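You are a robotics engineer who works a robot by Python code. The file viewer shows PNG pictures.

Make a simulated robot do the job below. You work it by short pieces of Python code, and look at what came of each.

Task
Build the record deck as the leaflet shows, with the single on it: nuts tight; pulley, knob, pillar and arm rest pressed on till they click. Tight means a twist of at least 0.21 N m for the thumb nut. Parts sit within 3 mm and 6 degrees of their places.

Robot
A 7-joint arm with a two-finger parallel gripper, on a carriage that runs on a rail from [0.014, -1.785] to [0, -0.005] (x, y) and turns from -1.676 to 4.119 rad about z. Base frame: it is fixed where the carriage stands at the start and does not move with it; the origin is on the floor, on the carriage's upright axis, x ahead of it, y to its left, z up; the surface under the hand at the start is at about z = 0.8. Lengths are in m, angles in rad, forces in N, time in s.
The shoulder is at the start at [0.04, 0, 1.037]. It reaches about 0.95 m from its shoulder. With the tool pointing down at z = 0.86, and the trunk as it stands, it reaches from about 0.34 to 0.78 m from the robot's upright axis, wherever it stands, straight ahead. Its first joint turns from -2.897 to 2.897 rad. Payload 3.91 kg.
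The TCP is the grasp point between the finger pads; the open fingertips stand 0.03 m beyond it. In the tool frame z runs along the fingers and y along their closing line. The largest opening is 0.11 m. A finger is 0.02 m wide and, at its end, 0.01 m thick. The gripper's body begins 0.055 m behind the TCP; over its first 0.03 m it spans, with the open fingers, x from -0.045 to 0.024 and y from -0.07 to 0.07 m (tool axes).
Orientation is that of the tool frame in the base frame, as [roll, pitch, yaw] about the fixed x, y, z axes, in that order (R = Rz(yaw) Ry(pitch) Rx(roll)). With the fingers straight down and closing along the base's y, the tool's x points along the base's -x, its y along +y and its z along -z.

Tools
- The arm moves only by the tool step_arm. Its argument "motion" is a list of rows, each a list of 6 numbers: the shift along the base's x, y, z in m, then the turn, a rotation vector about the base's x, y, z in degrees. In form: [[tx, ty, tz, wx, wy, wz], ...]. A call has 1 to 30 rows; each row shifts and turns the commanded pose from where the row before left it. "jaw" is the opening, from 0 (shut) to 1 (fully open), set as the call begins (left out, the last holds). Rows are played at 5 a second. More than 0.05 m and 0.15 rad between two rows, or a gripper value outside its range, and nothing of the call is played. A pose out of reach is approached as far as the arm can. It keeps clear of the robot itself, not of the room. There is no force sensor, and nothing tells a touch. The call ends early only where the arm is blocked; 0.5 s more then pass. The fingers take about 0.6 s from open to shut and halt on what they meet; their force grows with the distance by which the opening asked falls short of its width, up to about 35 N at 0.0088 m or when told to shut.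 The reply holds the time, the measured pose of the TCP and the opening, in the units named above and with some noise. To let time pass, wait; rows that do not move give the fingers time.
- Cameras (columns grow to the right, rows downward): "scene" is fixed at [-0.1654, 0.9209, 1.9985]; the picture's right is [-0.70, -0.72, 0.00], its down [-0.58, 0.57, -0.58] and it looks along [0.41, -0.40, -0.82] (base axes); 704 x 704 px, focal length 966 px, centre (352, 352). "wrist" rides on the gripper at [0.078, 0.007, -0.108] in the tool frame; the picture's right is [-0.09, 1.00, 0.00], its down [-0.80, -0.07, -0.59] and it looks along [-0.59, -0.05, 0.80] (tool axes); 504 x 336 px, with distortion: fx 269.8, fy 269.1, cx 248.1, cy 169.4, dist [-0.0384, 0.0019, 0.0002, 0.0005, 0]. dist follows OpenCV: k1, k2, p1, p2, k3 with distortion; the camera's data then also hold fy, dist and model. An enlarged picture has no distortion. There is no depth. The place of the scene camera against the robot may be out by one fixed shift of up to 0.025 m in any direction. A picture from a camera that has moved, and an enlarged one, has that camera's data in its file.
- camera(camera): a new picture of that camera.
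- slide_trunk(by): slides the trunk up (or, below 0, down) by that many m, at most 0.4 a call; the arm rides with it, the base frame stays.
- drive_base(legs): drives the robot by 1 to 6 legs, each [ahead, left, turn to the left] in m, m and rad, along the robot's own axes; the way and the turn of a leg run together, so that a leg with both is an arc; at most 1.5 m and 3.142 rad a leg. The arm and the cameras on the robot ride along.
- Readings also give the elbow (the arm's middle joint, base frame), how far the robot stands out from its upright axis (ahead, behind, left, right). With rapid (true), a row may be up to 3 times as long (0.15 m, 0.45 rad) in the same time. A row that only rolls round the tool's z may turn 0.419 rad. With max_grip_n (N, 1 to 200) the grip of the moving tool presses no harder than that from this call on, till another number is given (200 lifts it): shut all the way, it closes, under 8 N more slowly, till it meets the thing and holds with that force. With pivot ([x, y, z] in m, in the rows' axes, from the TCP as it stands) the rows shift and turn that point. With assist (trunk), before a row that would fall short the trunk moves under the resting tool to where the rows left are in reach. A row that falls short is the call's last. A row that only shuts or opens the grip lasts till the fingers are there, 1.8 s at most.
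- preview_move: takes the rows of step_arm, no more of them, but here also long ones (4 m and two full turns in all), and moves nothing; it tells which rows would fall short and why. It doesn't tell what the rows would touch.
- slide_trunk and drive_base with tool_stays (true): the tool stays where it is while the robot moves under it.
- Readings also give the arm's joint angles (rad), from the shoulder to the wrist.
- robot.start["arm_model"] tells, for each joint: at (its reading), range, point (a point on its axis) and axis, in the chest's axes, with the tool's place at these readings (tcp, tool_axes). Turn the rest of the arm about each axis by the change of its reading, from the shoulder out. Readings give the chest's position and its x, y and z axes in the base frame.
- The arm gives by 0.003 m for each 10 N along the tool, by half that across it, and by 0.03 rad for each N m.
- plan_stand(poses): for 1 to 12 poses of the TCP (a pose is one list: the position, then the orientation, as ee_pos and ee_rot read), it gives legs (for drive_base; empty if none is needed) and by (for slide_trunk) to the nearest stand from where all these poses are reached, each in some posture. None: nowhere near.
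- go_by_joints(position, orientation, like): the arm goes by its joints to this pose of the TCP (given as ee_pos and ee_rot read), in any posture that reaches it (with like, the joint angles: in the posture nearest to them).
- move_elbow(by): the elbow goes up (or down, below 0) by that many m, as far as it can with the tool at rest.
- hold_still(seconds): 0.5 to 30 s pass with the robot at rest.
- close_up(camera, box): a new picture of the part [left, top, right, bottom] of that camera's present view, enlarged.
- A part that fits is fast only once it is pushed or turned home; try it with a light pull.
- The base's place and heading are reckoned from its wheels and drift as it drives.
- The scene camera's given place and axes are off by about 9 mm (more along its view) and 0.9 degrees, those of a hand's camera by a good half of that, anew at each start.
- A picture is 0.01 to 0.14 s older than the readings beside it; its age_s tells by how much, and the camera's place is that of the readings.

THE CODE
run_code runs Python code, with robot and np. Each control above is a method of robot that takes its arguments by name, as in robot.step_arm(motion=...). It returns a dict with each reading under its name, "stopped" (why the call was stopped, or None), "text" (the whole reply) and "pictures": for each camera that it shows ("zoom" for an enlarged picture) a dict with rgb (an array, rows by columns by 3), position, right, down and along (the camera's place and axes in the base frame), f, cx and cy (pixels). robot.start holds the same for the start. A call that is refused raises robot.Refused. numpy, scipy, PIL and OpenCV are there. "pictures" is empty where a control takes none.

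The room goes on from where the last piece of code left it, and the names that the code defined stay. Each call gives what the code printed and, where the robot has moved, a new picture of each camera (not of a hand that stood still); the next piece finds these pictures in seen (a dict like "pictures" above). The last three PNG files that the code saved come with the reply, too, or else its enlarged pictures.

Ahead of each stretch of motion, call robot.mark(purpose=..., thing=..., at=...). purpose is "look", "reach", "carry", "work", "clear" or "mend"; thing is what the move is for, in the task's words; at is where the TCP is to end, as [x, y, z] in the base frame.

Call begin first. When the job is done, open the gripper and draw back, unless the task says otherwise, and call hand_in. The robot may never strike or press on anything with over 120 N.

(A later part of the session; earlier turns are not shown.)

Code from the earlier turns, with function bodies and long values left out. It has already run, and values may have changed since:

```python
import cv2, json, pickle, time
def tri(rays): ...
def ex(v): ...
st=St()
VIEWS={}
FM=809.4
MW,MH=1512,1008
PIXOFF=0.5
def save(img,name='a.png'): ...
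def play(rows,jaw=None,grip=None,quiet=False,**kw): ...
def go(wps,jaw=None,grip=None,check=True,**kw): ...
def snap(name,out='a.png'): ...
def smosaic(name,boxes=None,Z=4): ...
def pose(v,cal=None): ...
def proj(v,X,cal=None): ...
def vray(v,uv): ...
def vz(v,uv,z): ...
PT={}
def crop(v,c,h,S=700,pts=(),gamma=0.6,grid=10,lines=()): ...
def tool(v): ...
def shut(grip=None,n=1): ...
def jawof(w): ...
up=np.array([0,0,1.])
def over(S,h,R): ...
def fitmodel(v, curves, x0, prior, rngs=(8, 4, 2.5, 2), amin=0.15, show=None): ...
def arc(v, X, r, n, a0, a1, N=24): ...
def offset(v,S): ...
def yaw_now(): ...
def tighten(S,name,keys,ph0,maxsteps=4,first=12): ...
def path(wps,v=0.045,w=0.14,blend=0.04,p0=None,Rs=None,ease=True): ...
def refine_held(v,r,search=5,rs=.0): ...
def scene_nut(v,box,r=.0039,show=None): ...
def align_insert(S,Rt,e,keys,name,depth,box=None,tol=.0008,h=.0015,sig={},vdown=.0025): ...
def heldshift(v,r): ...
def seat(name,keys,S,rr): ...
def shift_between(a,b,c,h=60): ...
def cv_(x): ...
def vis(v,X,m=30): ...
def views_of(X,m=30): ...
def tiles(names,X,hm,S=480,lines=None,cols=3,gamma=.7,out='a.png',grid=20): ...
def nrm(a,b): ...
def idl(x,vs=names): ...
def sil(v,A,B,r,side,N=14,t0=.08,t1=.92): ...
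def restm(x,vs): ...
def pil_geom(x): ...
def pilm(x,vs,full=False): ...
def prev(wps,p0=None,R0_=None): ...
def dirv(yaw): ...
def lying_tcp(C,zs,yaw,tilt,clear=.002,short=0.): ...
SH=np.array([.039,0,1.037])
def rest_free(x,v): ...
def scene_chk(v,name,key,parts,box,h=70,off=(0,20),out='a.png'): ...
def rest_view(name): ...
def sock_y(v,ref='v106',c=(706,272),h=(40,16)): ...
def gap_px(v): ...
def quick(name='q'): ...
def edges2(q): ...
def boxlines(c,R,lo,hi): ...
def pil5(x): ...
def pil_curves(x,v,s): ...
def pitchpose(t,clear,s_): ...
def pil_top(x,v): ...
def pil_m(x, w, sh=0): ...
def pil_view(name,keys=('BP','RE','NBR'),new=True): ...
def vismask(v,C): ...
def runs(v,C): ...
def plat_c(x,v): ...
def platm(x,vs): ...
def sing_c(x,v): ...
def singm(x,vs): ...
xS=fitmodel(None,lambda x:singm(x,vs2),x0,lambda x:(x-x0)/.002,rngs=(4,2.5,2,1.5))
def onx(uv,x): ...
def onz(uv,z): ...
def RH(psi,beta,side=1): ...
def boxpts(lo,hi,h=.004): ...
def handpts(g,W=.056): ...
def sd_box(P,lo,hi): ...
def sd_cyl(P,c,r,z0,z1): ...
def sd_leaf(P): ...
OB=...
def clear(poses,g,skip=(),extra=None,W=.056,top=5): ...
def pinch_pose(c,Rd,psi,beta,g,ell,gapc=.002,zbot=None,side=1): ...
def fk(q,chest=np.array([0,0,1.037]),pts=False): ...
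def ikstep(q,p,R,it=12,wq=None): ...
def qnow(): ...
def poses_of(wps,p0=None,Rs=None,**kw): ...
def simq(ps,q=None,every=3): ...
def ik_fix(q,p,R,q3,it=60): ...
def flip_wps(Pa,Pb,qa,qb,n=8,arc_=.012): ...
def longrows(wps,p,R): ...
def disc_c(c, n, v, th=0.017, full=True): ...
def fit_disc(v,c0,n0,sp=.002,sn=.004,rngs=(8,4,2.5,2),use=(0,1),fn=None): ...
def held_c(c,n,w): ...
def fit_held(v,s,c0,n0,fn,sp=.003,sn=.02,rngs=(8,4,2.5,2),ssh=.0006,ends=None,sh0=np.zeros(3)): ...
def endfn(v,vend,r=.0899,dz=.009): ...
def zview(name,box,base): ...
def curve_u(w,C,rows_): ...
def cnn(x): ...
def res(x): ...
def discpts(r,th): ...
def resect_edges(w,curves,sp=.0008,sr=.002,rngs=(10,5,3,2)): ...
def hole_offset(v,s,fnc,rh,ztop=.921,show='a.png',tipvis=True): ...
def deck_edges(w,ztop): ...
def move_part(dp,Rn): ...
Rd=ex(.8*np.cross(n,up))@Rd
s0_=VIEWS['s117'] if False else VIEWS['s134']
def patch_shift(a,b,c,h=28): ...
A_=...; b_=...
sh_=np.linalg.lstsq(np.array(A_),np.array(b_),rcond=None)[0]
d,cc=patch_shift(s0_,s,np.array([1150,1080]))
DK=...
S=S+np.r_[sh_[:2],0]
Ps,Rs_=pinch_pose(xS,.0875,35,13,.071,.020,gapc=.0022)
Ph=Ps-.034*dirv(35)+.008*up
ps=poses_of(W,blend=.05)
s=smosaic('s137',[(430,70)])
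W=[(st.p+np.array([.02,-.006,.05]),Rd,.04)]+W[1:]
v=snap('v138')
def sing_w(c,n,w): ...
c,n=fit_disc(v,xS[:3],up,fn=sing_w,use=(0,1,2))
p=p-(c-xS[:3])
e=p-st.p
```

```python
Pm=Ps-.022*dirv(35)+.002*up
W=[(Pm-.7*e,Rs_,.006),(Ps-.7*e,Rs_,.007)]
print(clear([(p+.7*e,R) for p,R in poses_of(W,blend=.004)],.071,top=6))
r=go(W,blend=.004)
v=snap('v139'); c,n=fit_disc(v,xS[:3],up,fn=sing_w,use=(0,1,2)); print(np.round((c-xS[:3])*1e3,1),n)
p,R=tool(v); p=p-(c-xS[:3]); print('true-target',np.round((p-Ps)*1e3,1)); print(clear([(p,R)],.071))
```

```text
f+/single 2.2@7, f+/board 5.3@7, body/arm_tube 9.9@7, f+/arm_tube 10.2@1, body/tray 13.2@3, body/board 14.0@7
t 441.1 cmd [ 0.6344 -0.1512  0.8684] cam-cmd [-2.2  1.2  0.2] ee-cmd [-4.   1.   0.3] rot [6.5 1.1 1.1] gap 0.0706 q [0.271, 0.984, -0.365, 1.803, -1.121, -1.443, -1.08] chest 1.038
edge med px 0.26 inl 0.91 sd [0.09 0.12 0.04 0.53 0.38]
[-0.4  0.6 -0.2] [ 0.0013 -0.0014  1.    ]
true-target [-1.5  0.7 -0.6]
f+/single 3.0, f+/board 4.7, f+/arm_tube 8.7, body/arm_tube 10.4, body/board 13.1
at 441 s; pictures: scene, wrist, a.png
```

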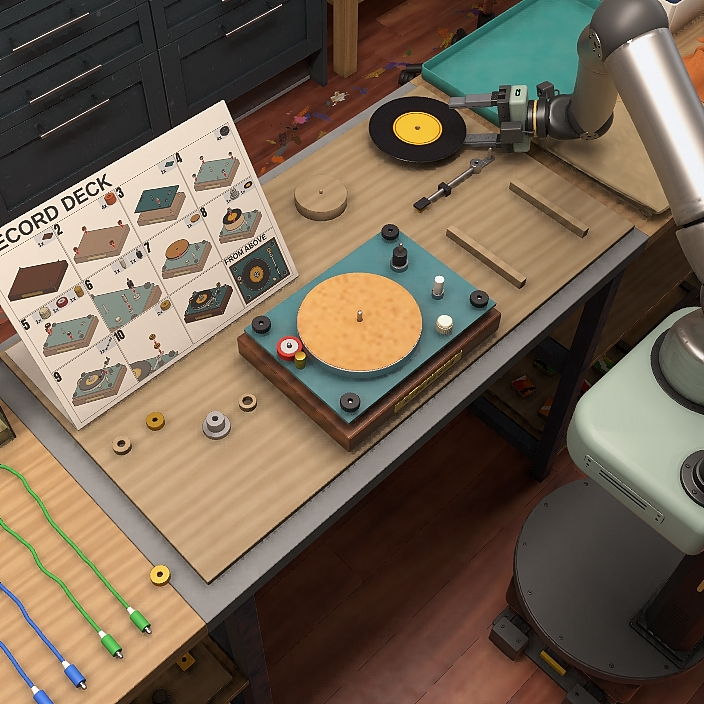

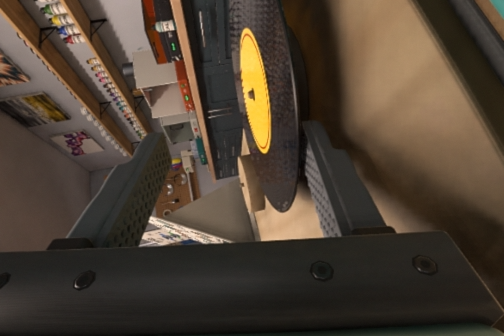

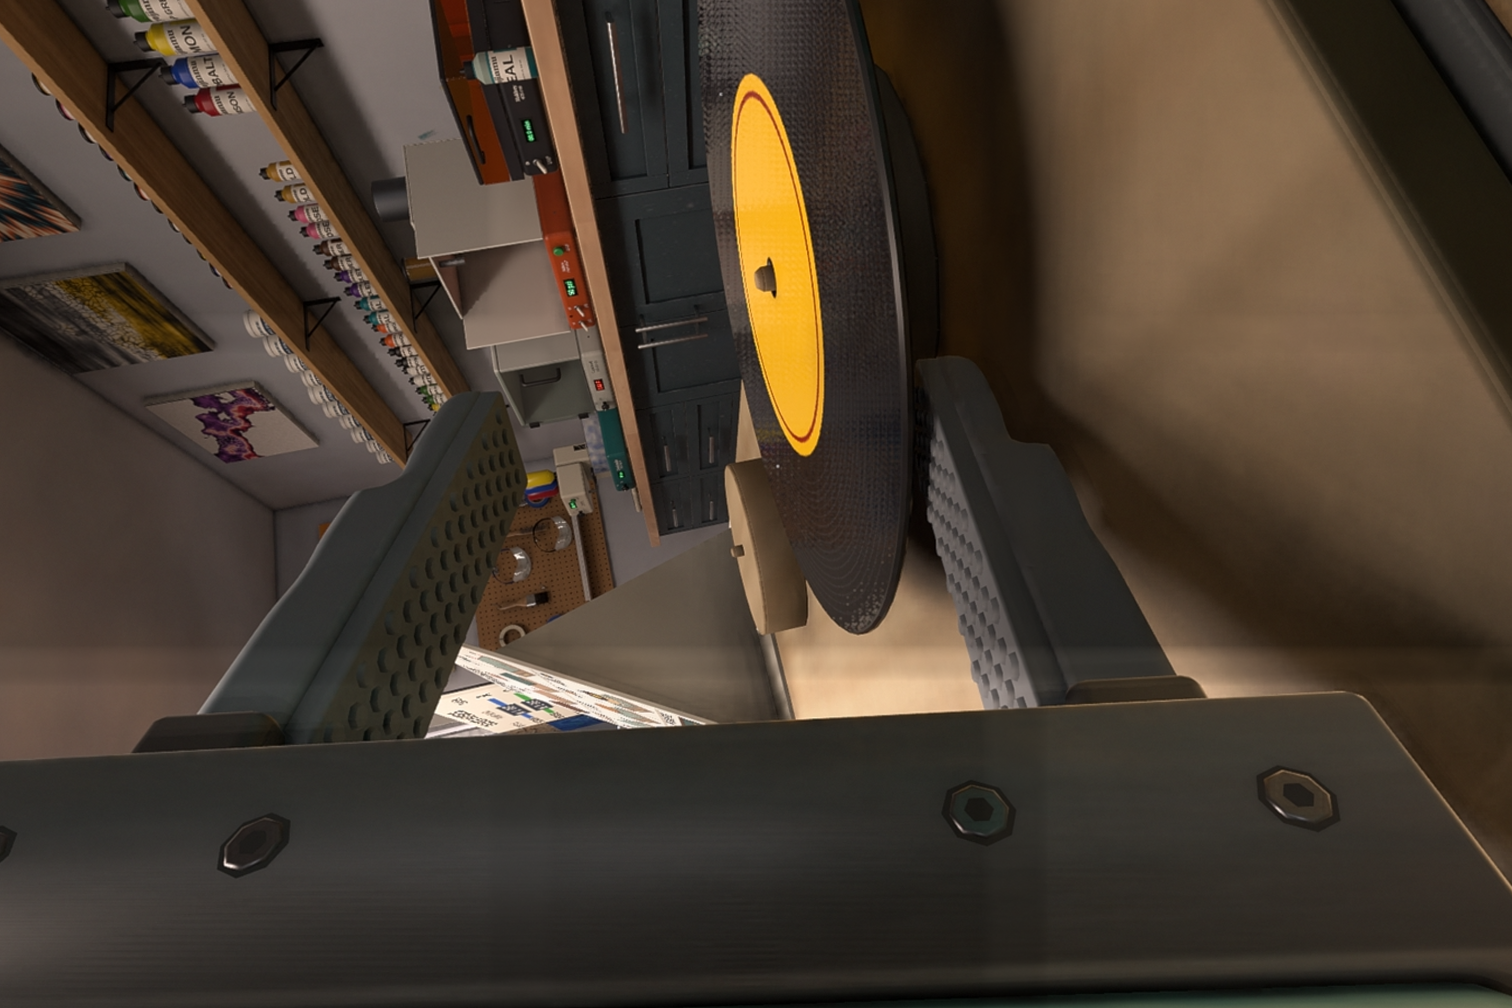

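```python
r=shut(7)
v=snap('v140'); s=smosaic('s140',[(345,50)])
save(crop(s,proj(s,xS[:3])+[80,0],330,S=900,grid=50),'b.png')
```

```text
t 445.9 cmd [ 0.6344 -0.1512  0.8684] cam-cmd [-2.1  1.4  0.1] ee-cmd [-3.9  1.2  0.1] rot [5.8 2.5 0.9] gap 0.001 q [0.269, 0.984, -0.365, 1.803, -1.121, -1.442, -1.08] chest 1.038
at 446 s; pictures: scene, wrist, a.png, b.png
```

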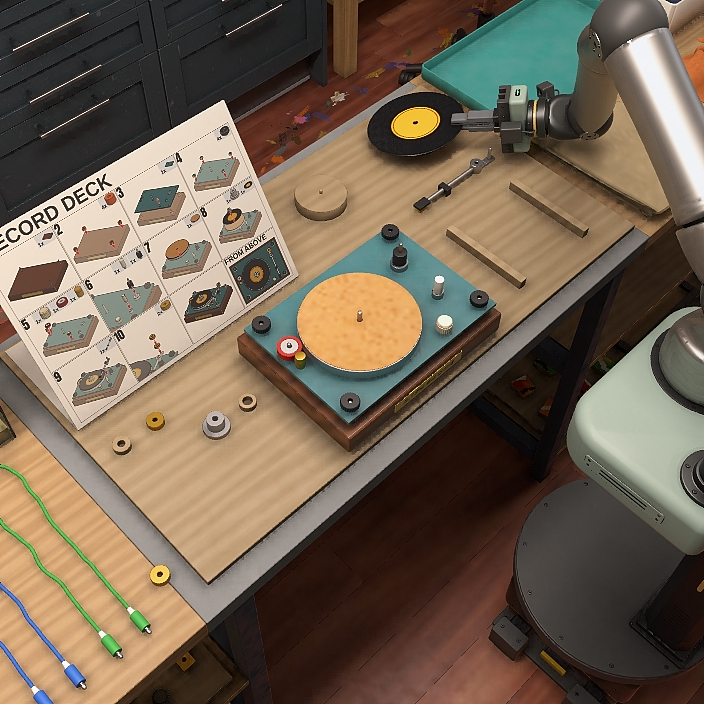

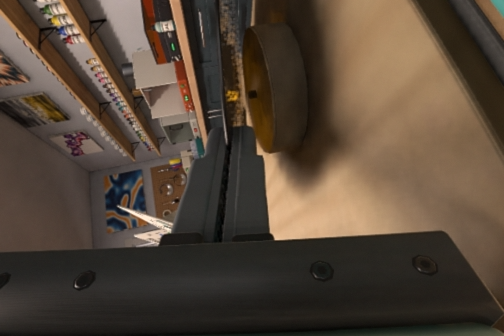

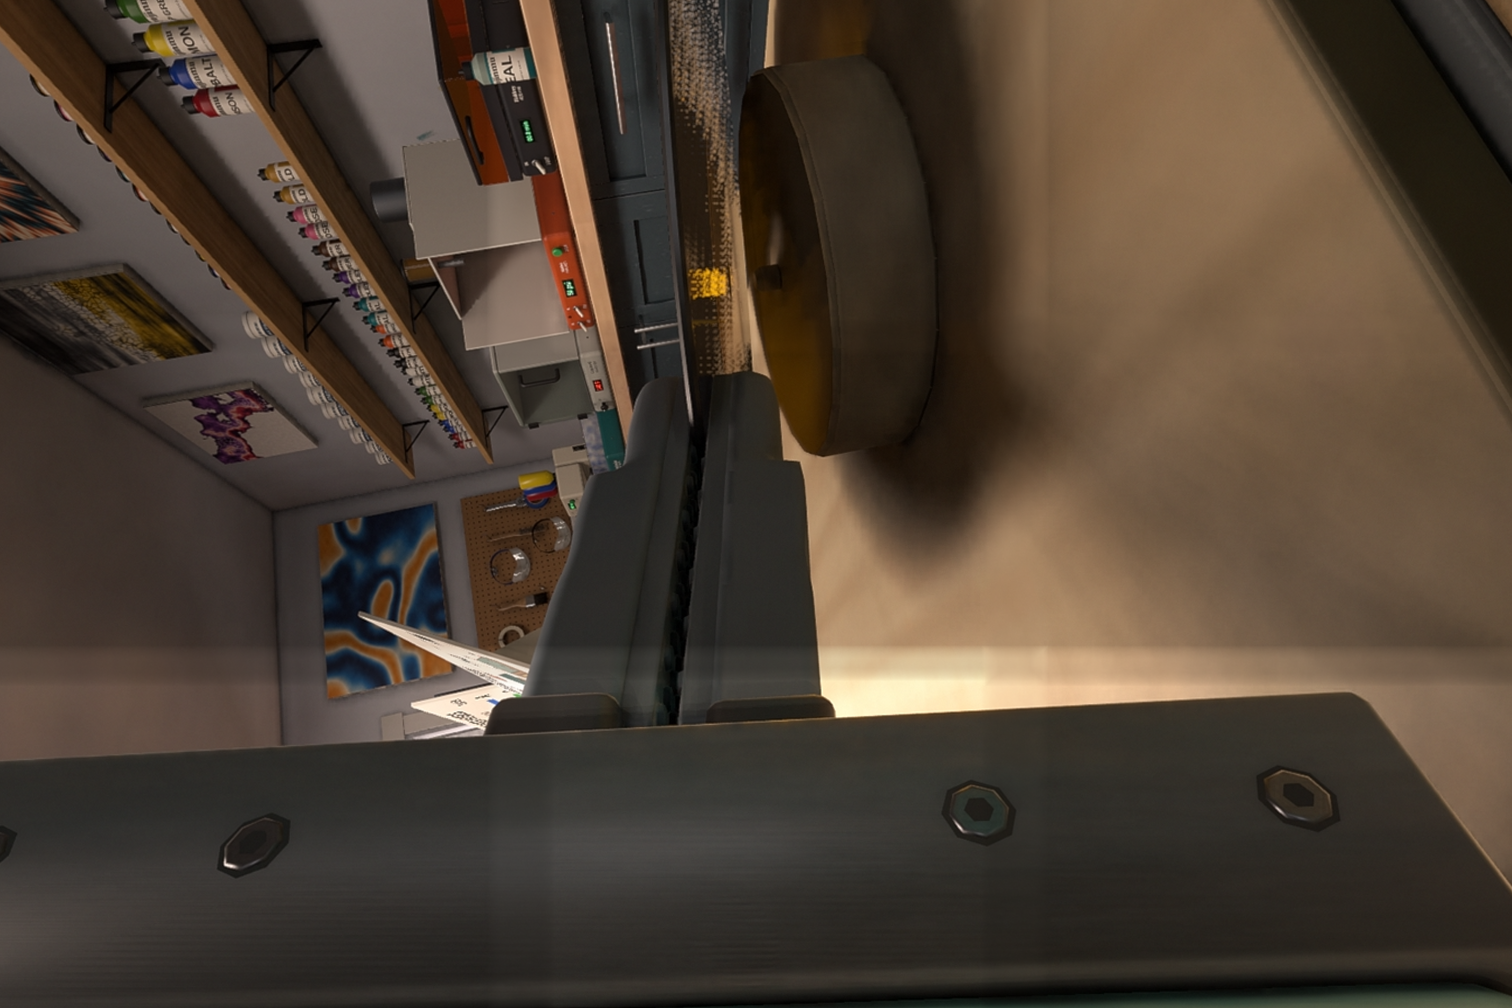

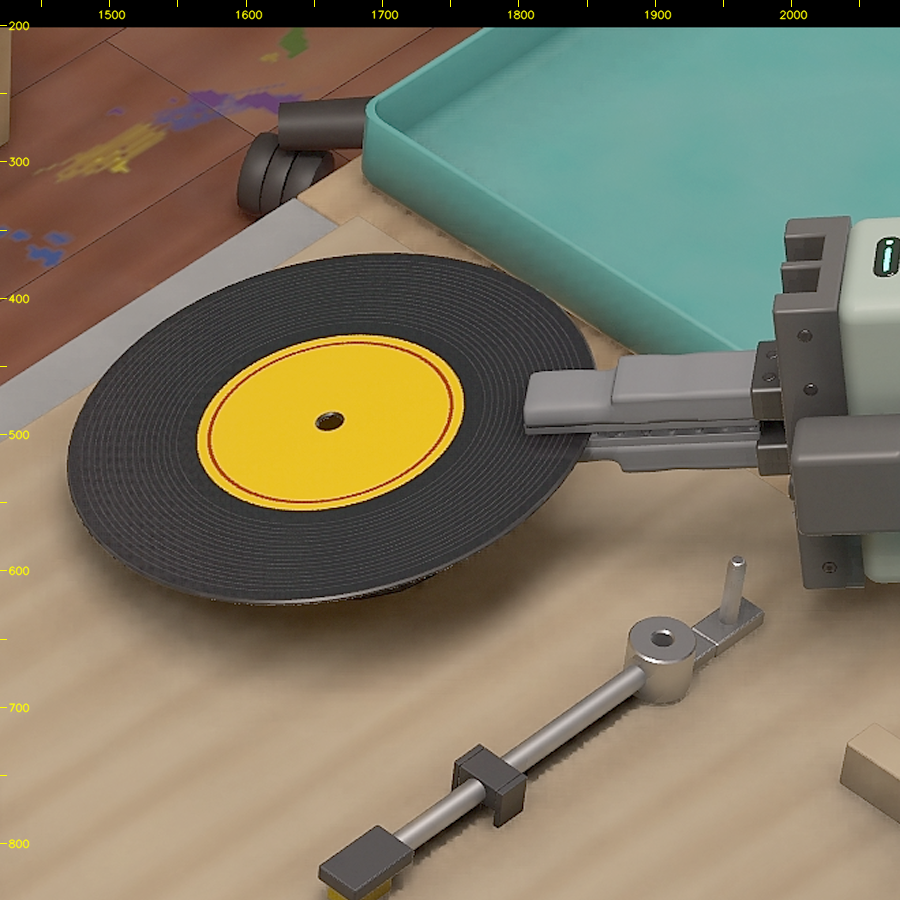

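```python
p,R=tool(v); p=p+np.array([.0004,-.0006,.0002]); n0=-R[:,1]; c0=p+R@np.array([0,-.0014,st.ztip+.0685])
def sing_s(c,n,w): return [arc(w,c,.0867,n,130,265,50),arc(w,c,.0439,n,-178,178,60),arc(w,c,.0048,n,0,355,24)]
x=fitmodel(None,lambda x:[(s,k) for k in sing_s(c0+R[:,[0,2]]@x[:2],(n0+R[:,[0,2]]@x[2:]),s)],np.zeros(4),lambda x:x/np.r_[.004,.004,.02,.02],rngs=(10,5,3,2)); print(np.round(x*1e3,1))
st.H=R.T@(c0+R[:,[0,2]]@x[:2]-p); st.n=np.array([0,-1.,0]); st.HB=st.H-.0019*st.n; print(st.HB)
hd=-4; Rd=RH(hd,4)
W=[(st.p+.025*up,Rs_,.012),(st.p+np.array([-.012,.03,.115]),RH(31,7)),(np.array([.585,.085,1.012]),RH(18,4)),(over(S,.078,Rd)+np.array([.03,-.025,0]),RH(-1,4)),(over(S,.045,Rd),Rd,.025),(over(S,.010,Rd),Rd,.01)]
ps=poses_of(W,v=.04,blend=.04); print(len(ps),clear(ps[2:],.002,skip=['single'],extra=discpts(.0875,.002),top=7))
robot.mark(purpose='carry',thing='single',at=list(over(S,-.009,Rd)))
r=go(W,v=.04,blend=.04,jaw=0.0,grip=15)
v=snap('v141'); s=smosaic('s141',[(275,215)])
p,R=tool(v); c=p+R@st.H; n=R@st.n; offset(v,S)
save(crop(s,proj(s,c),330,S=900,grid=50,lines=[proj(s,k) for k in sing_s(c,n,s)]),'b.png')
```

```text
edge med px 0.0 inl 0.98 sd [0.05 0.04 0.72 1.03]
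[ 1.3 -1.3  1.4  2.7]
[0.0013 0.0005 0.0949]
25 f+/platter 19.9@22, body/arm_tail 21.1@0, part/platter 22.1@22, part/spindle 26.0@22, part/pulley 27.8@22, body/arm_tube 29.1@0, part/idler 31.2@22
Traceback (most recent call last):
  File "code194", line 9, in <module>
    r=go(W,v=.04,blend=.04,jaw=0.0,grip=15)
  File "code10", line 80, in go
    if 'every row is in reach' not in t: raise RuntimeError(t)
                                         ^^^^^^^^^^^^^^^^^^^^^
RuntimeError: would fall short: row 15 (row 15: joint 4 at its end (1 is at the shoulder); short by 0.04 m and 0.035 rad; another posture of the arm reaches the last pose; with assist the robot looks for a place from which the rows are in reach)
at 446 s; pictures: scene, wrist
```

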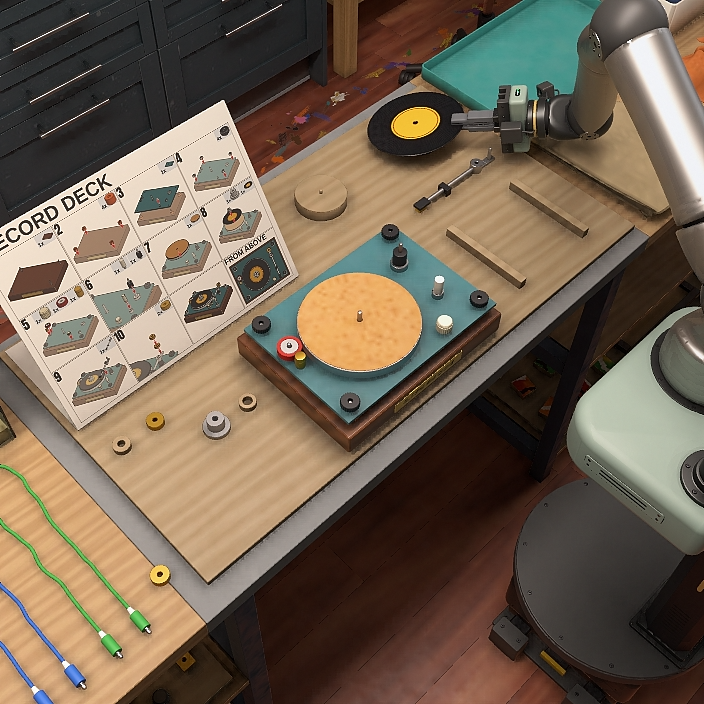

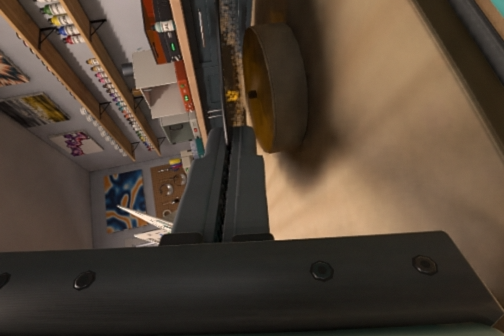

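```python
W=[(st.p+.025*up,Rs_,.012),(st.p+np.array([-.012,.03,.115]),RH(30,7)),(np.array([.585,.10,1.014]),RH(12,4)),(np.array([.46,.255,1.014]),RH(-1,4)),(over(S,.062,Rd)+np.array([.012,-.005,0]),Rd),(over(S,.04,Rd),Rd,.025),(over(S,.010,Rd),Rd,.01)]
ps=poses_of(W,v=.04,blend=.04); print(len(ps),clear(ps[2:],.002,skip=['single'],extra=discpts(.0875,.002),top=7))
print('wrist min',min(np.linalg.norm(p-.205*R[:,2]-SH) for p,R in ps))
r=go(W,v=.04,blend=.04,jaw=0.0,grip=15)
v=snap('v141'); s=smosaic('s141',[(275,215)])
p,R=tool(v); c=p+R@st.H; n=R@st.n; offset(v,S)
save(crop(s,proj(s,c),330,S=900,grid=50,lines=[proj(s,k) for k in sing_s(c,n,s)]),'b.png')
```

```text
25 f+/platter 19.9@22, body/arm_tail 20.9@0, part/platter 22.1@22, part/spindle 26.0@22, part/pulley 27.8@22, body/arm_tube 28.6@0, body/pillarpin 31.0@10
wrist min 0.3210231332100018
t 451.4 cmd [0.336  0.3216 0.9381] cam-cmd [-0.1  2.  -1.1] ee-cmd [-1.4  1.  -0.5] rot [ 5.6 -1.5  4.4] gap 0.001 q [-1.045, 0.717, 0.283, 2.339, 1.316, -1.656, -1.712] chest 1.0376
part - target mm [-0.1   2.47  8.99]
at 451 s; pictures: scene, wrist, a.png, b.png
```

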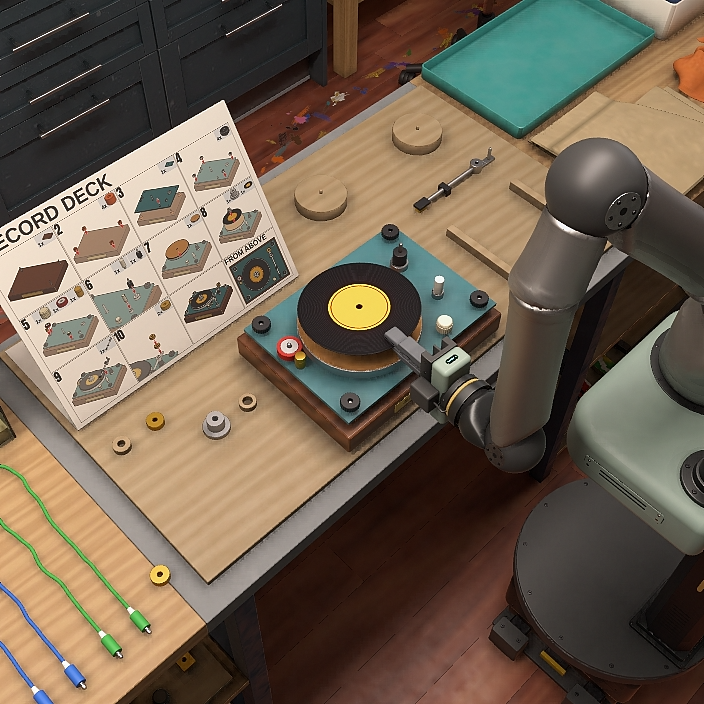

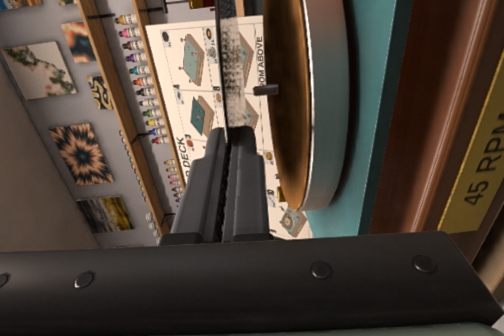

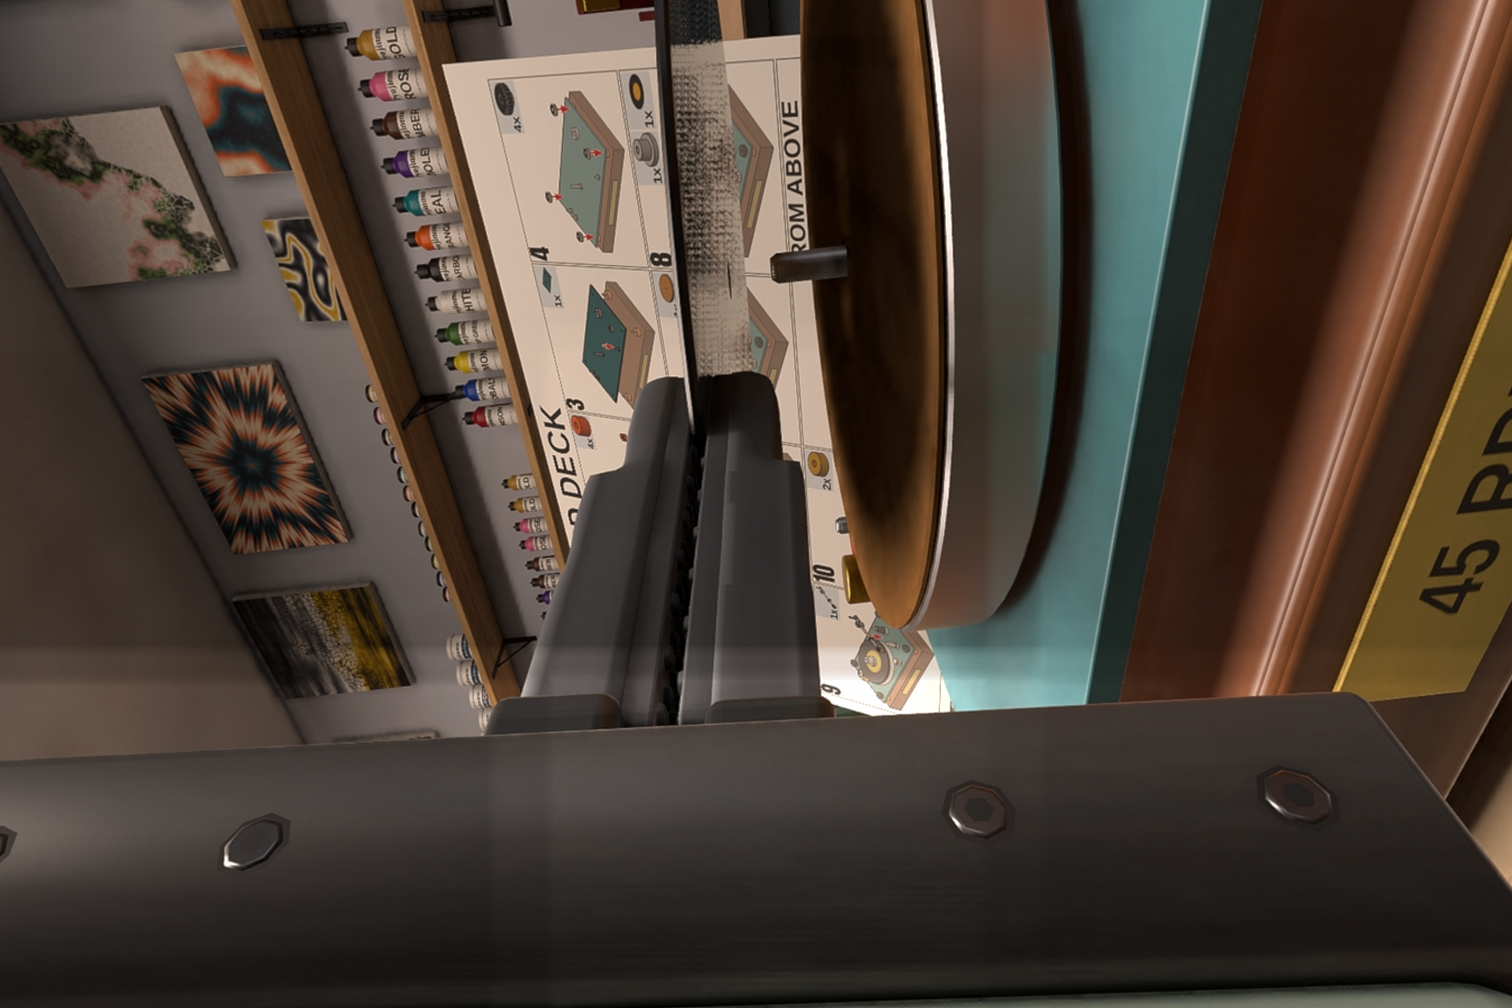

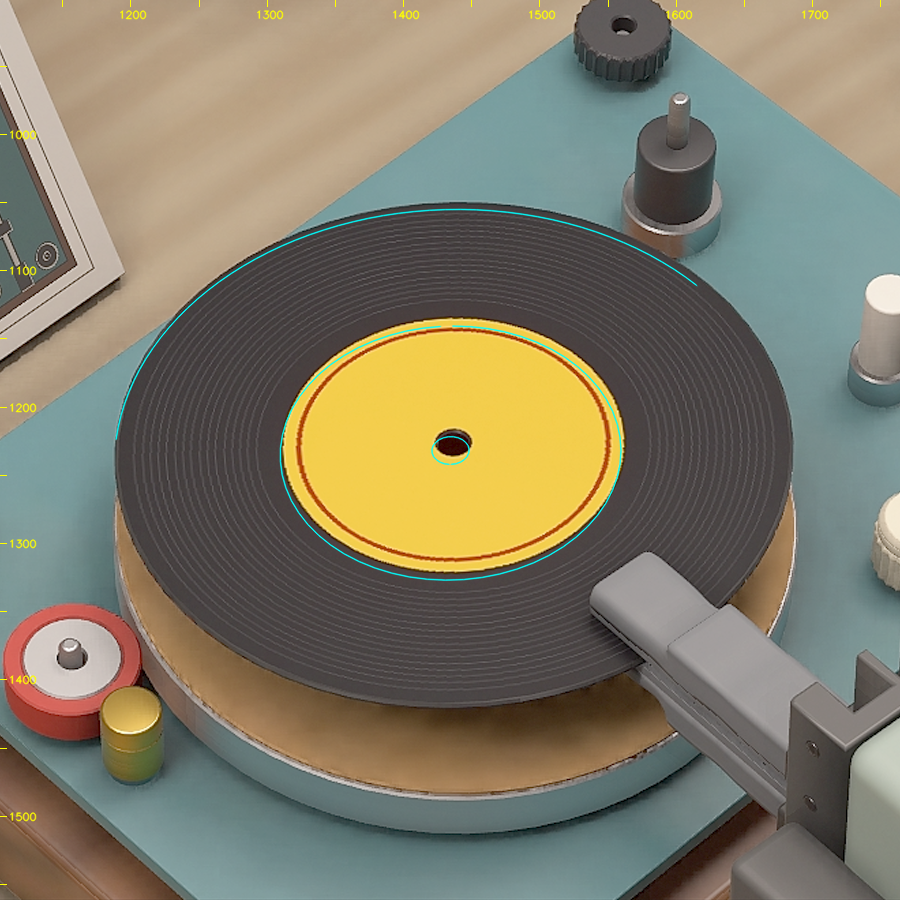

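```python
def spindle_px(v,rngs=(12,6,3,2),zlo=.906,zhi=.919,tip=True):
    o,Rc=pose(v)
    def cur(x):
        d=Rc[:,:2]@x; L=[sil(v,np.r_[S[:2],zlo]+d,np.r_[S[:2],zhi]+d,.0036,sg,10) for sg in(-1,1)]
        if tip: L+=[arc(v,S+d,.0024,up,110,250,6)]
        else: L+=[arc(v,np.r_[S[:2],.9026]+d,.0888,up,-25,25,20)]
        return L
    x=fitmodel(v,cur,np.zeros(2),lambda x:x/.003,rngs=rngs); return Rc[:,:2]@x,cur(x)
z3=zview('z',[228,76,282,112],v); 
zz=lambda uv:np.array([(uv[0]+PIXOFF-z3['cx'])/z3['f']*FM+MW/2-PIXOFF,(uv[1]+PIXOFF-z3['cy'])/z3['f']*FM+504-PIXOFF])
def single_off(v,s,show='a.png',**kw):
    d,L=spindle_px(v,**kw); p,R=tool(v); n=R@st.n; c=p+R@st.H; o,Rs=pose(s)
    x=fitmodel(None,lambda x:[(s,k) for k in sing_s(c+Rs[:,:2]@x,n,s)],np.zeros(2),lambda x:x/.004,rngs=(10,5,3,2))
    uvs=proj(s,c+Rs[:,:2]@x)-[.2,.4]; o1,d1=vray(v,st.hole); o2,d2=vray(s,uvs)
    Y,er=tri([(o1-d,d1),(o2-.0019*n,d2)]); print('hole-tip mm',np.round((Y-S)*1e3,2),'miss %.2f'%(er[0]*2e3),'tilt',np.round(np.degrees(n[:2]),1))
    if show: save(np.hstack([crop(v,(780,280),90,S=600,lines=[proj(v,k) for k in L],pts=[st.hole],grid=20),crop(s,proj(s,c),150,S=600,lines=[proj(s,k) for k in sing_s(c+Rs[:,:2]@x,n,s)],grid=50)]),show)
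    return Y-S
st.hole=np.array([729.5,281.])
d=single_off(v,s)
save(crop(z3,(200,168),170,S=700,gamma=.8,grid=20),'b.png'); print(zz((0,0)),zz((100,100)))
```

```text
edge med px 0.26 inl 0.96 sd [0.07 0.05]
edge med px 0.25 inl 0.96 sd [0.03 0.03]
hole-tip mm [ 0.29  1.53 10.59] miss 0.99 tilt [ 3.9 -0.6]
[693.4462 221.2936] [726.3835 254.2309]
at 451 s; pictures: a.png, b.png
```

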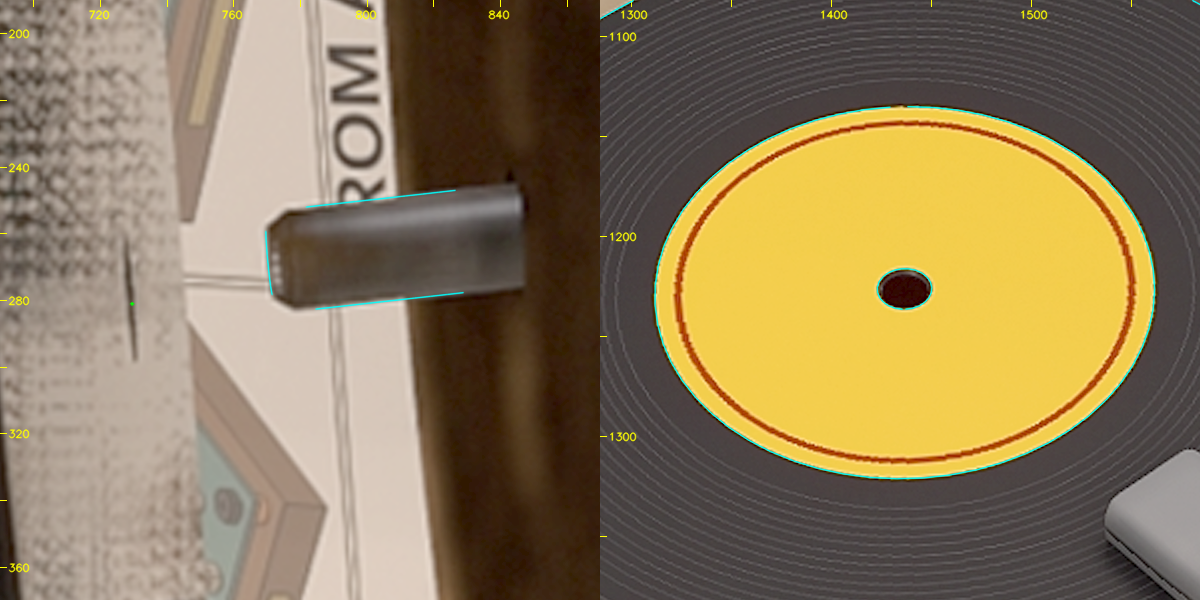

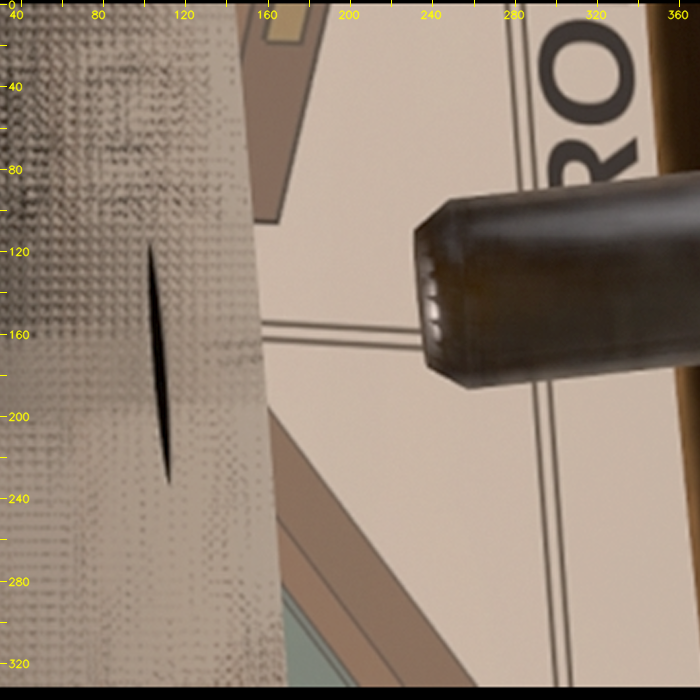

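```python
st.hole=zz((107.3,174)); print(st.hole)
d=single_off(v,s,show=None)
Rd=ex(np.radians([-.4,0,0]))@Rd
r=go([move_part(np.r_[-.7*d[:2],-(d[2]-.002)],Rd)],v=.004)
v=snap('v142',None); s=smosaic('s142',[(275,215)]); d=single_off(v,s)
```

```text
[728.7879 278.6045]
edge med px 0.26 inl 0.96 sd [0.07 0.05]
edge med px 0.25 inl 0.96 sd [0.03 0.03]
hole-tip mm [ 0.46  1.21 10.54] miss 0.45 tilt [ 3.9 -0.6]
t 452.5 cmd [0.3357 0.3208 0.9295] cam-cmd [-1.2  0.3 -0.2] ee-cmd [-1.9  1.2 -0. ] rot [11.5 -3.4  5.1] gap 0.001 q [-1.049, 0.742, 0.279, 2.339, 1.314, -1.665, -1.689] chest 1.0376
edge med px 0.23 inl 1.0 sd [0.06 0.05]
edge med px 0.27 inl 0.94 sd [0.04 0.03]
hole-tip mm [-0.12 -1.11  0.7 ] miss 1.34 tilt [ 3.8 -0.5]
at 452 s; pictures: scene, wrist, a.png
```

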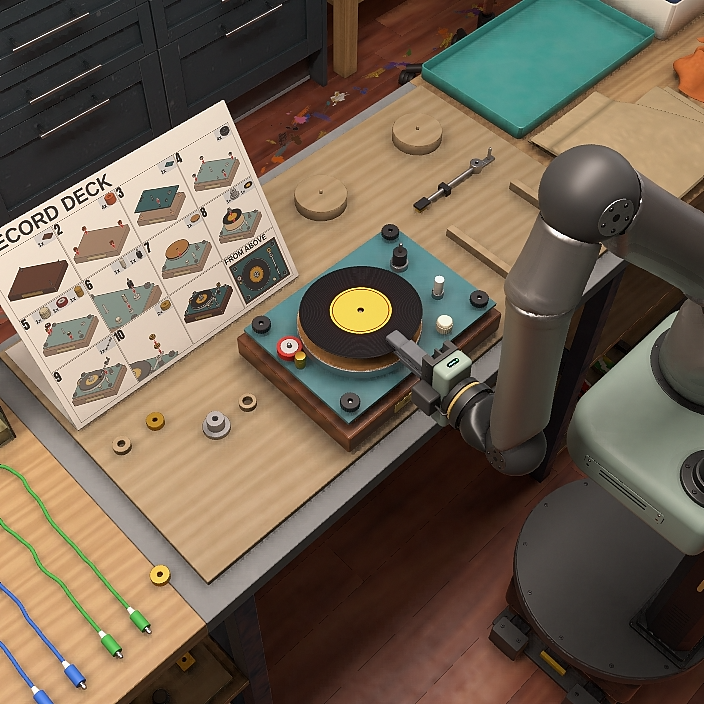

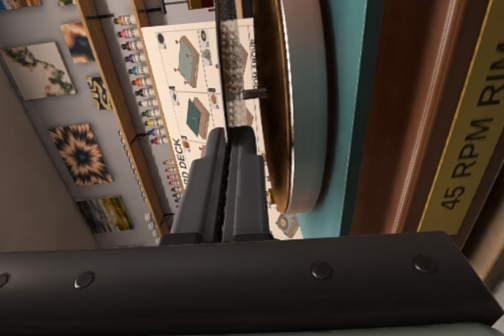

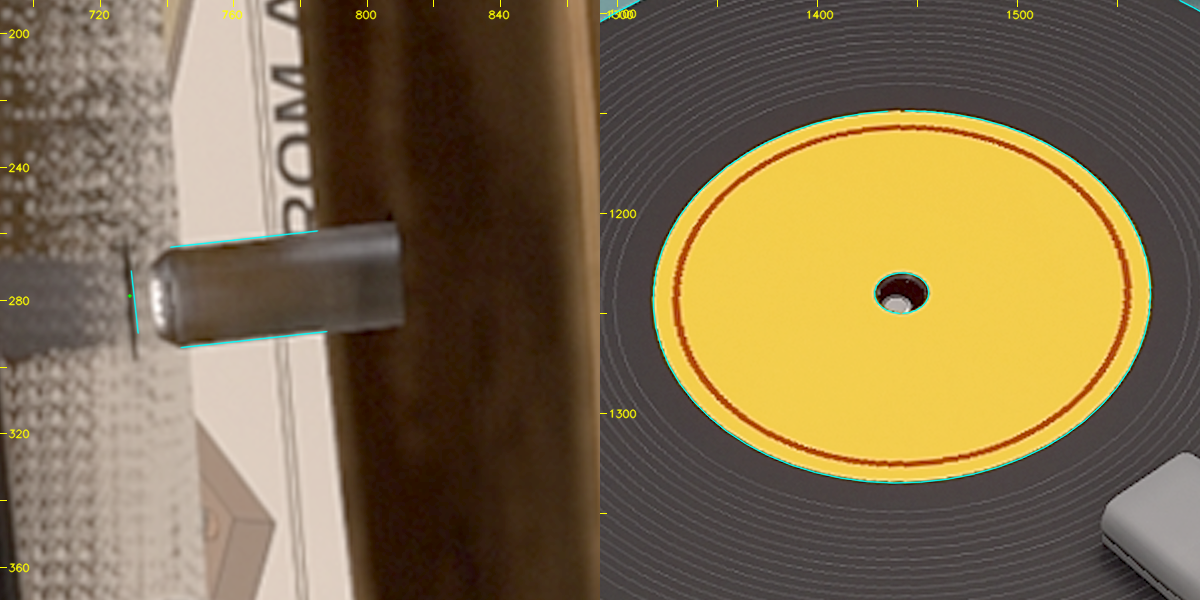

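```python
c1=np.array([.0006,.0006,0])
r=go([(st.p+c1-.001*up,Rd),(st.p+c1-.0100*up,Rd)],v=.002,blend=.0005)
v=snap('v143'); s=smosaic('s143',[(275,225)])
cp,npl=fit_disc(v,np.r_[S[:2],.9027],up,fn=lambda c,n,w:[arc(w,c-.0172*n,.0899,n,-60,60,50),arc(w,c,.0888,n,-60,60,50)],sp=.0015,sn=.003); print(np.round((cp-np.r_[S[:2],.9027])*1e3,1))
p,R=tool(v); p=p-(cp-np.r_[S[:2],.9027]); print(np.round((p+R@st.HB-S)*1e3,1),clear([(p,R)],.0055,skip=['single']))
save(crop(s,proj(s,S),150,S=600,grid=50),'b.png')
```

```text
t 454.1 cmd [0.3363 0.3214 0.9195] cam-cmd [-0.7 -0.2 -0.4] ee-cmd [-1.8  0.4 -0.3] rot [12.3 -2.   3.9] gap 0.001 q [-1.054, 0.771, 0.272, 2.33, 1.309, -1.67, -1.67] chest 1.0376
edge med px 0.15 inl 0.91 sd [0.21 0.23 0.34 3.76 1.33]
[-2.  -1.3 -1.1]
[ 1.6  1.4 -7.7] f+/platter 2.5, f-/platter 18.3, f+/plate 20.8, body/plinth 34.5, f-/plate 39.7
at 454 s; pictures: scene, wrist, a.png, b.png
```

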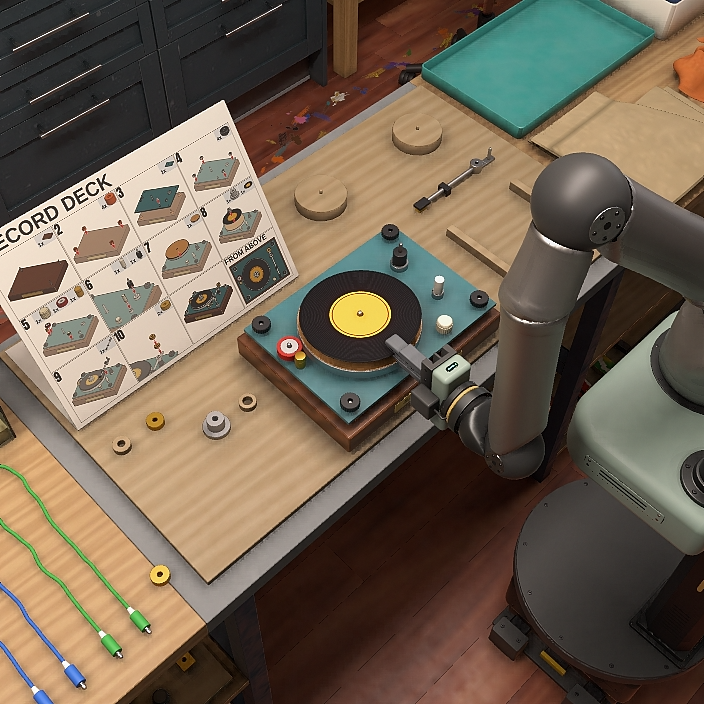

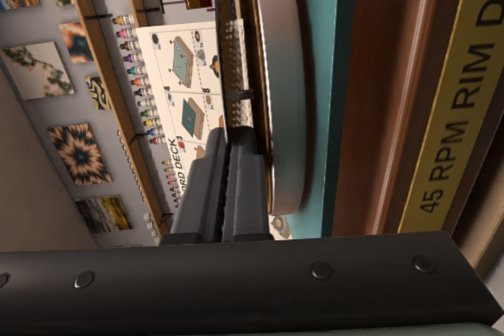

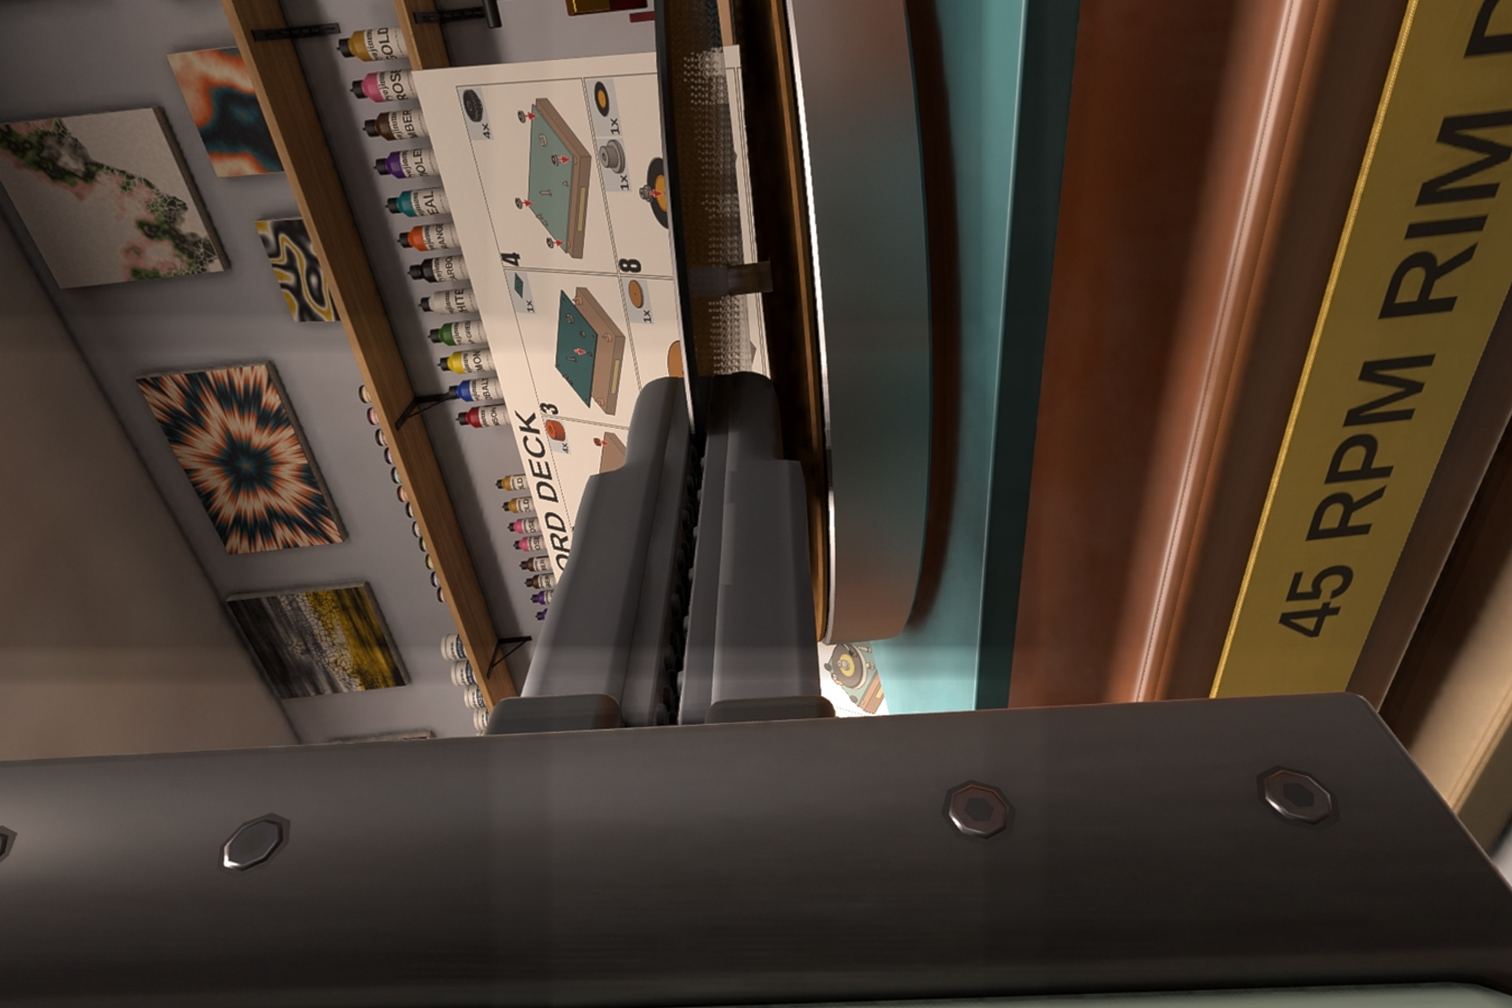

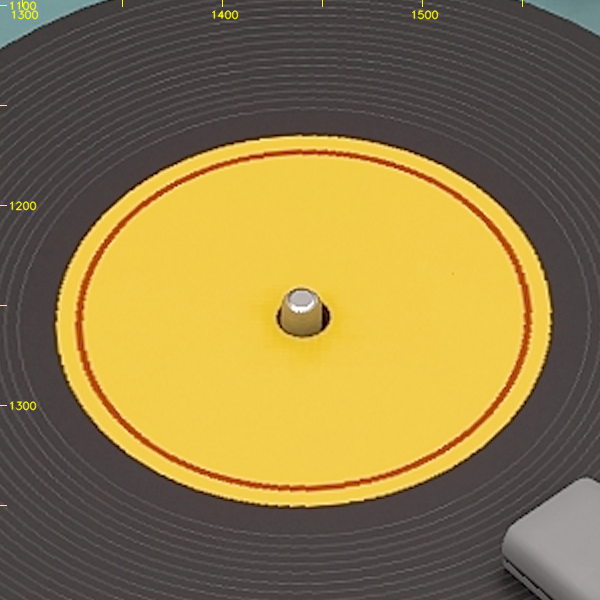

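```python
robot.mark(purpose='clear',thing='single',at=list(st.p-.036*dirv(hd)))
play([[0,0,0,0,0,0]],jaw=jawof(.0062),grip=200,quiet=True)
p0=st.p.copy(); u=dirv(hd)
r=go([(p0-.024*u,Rd,.004),(p0-.036*u+.003*up,Rd,.007)],blend=.003)
v=snap('v144'); s=smosaic('s144',[(275,225)])
c,n=fit_disc(s,np.r_[S[:2],.9046],up,sp=.002,sn=.03,fn=sing_s,use=(0,1)); print(np.round(c-np.r_[S[:2],0],4),n)
save(crop(s,proj(s,S)+[30,60],330,S=900,grid=50,lines=[proj(s,k) for w,k in st.cur]),'b.png')
```

```text
t 457.1 cmd [0.3004 0.324  0.9225] cam-cmd [-1.2  1.4 -0.7] ee-cmd [-1.2  0.1  0.5] rot [7.6 4.3 3.1] gap 0.0064 q [-1.11, 0.764, 0.319, 2.347, 1.401, -1.705, -1.663] chest 1.0376
edge med px 0.24 inl 1.0 sd [0.66 0.7  1.23 1.86 1.59]
[-0.0015  0.0006  0.907 ] [ 0.0004 -0.0039  1.    ]
at 457 s; pictures: scene, wrist, a.png, b.png
```

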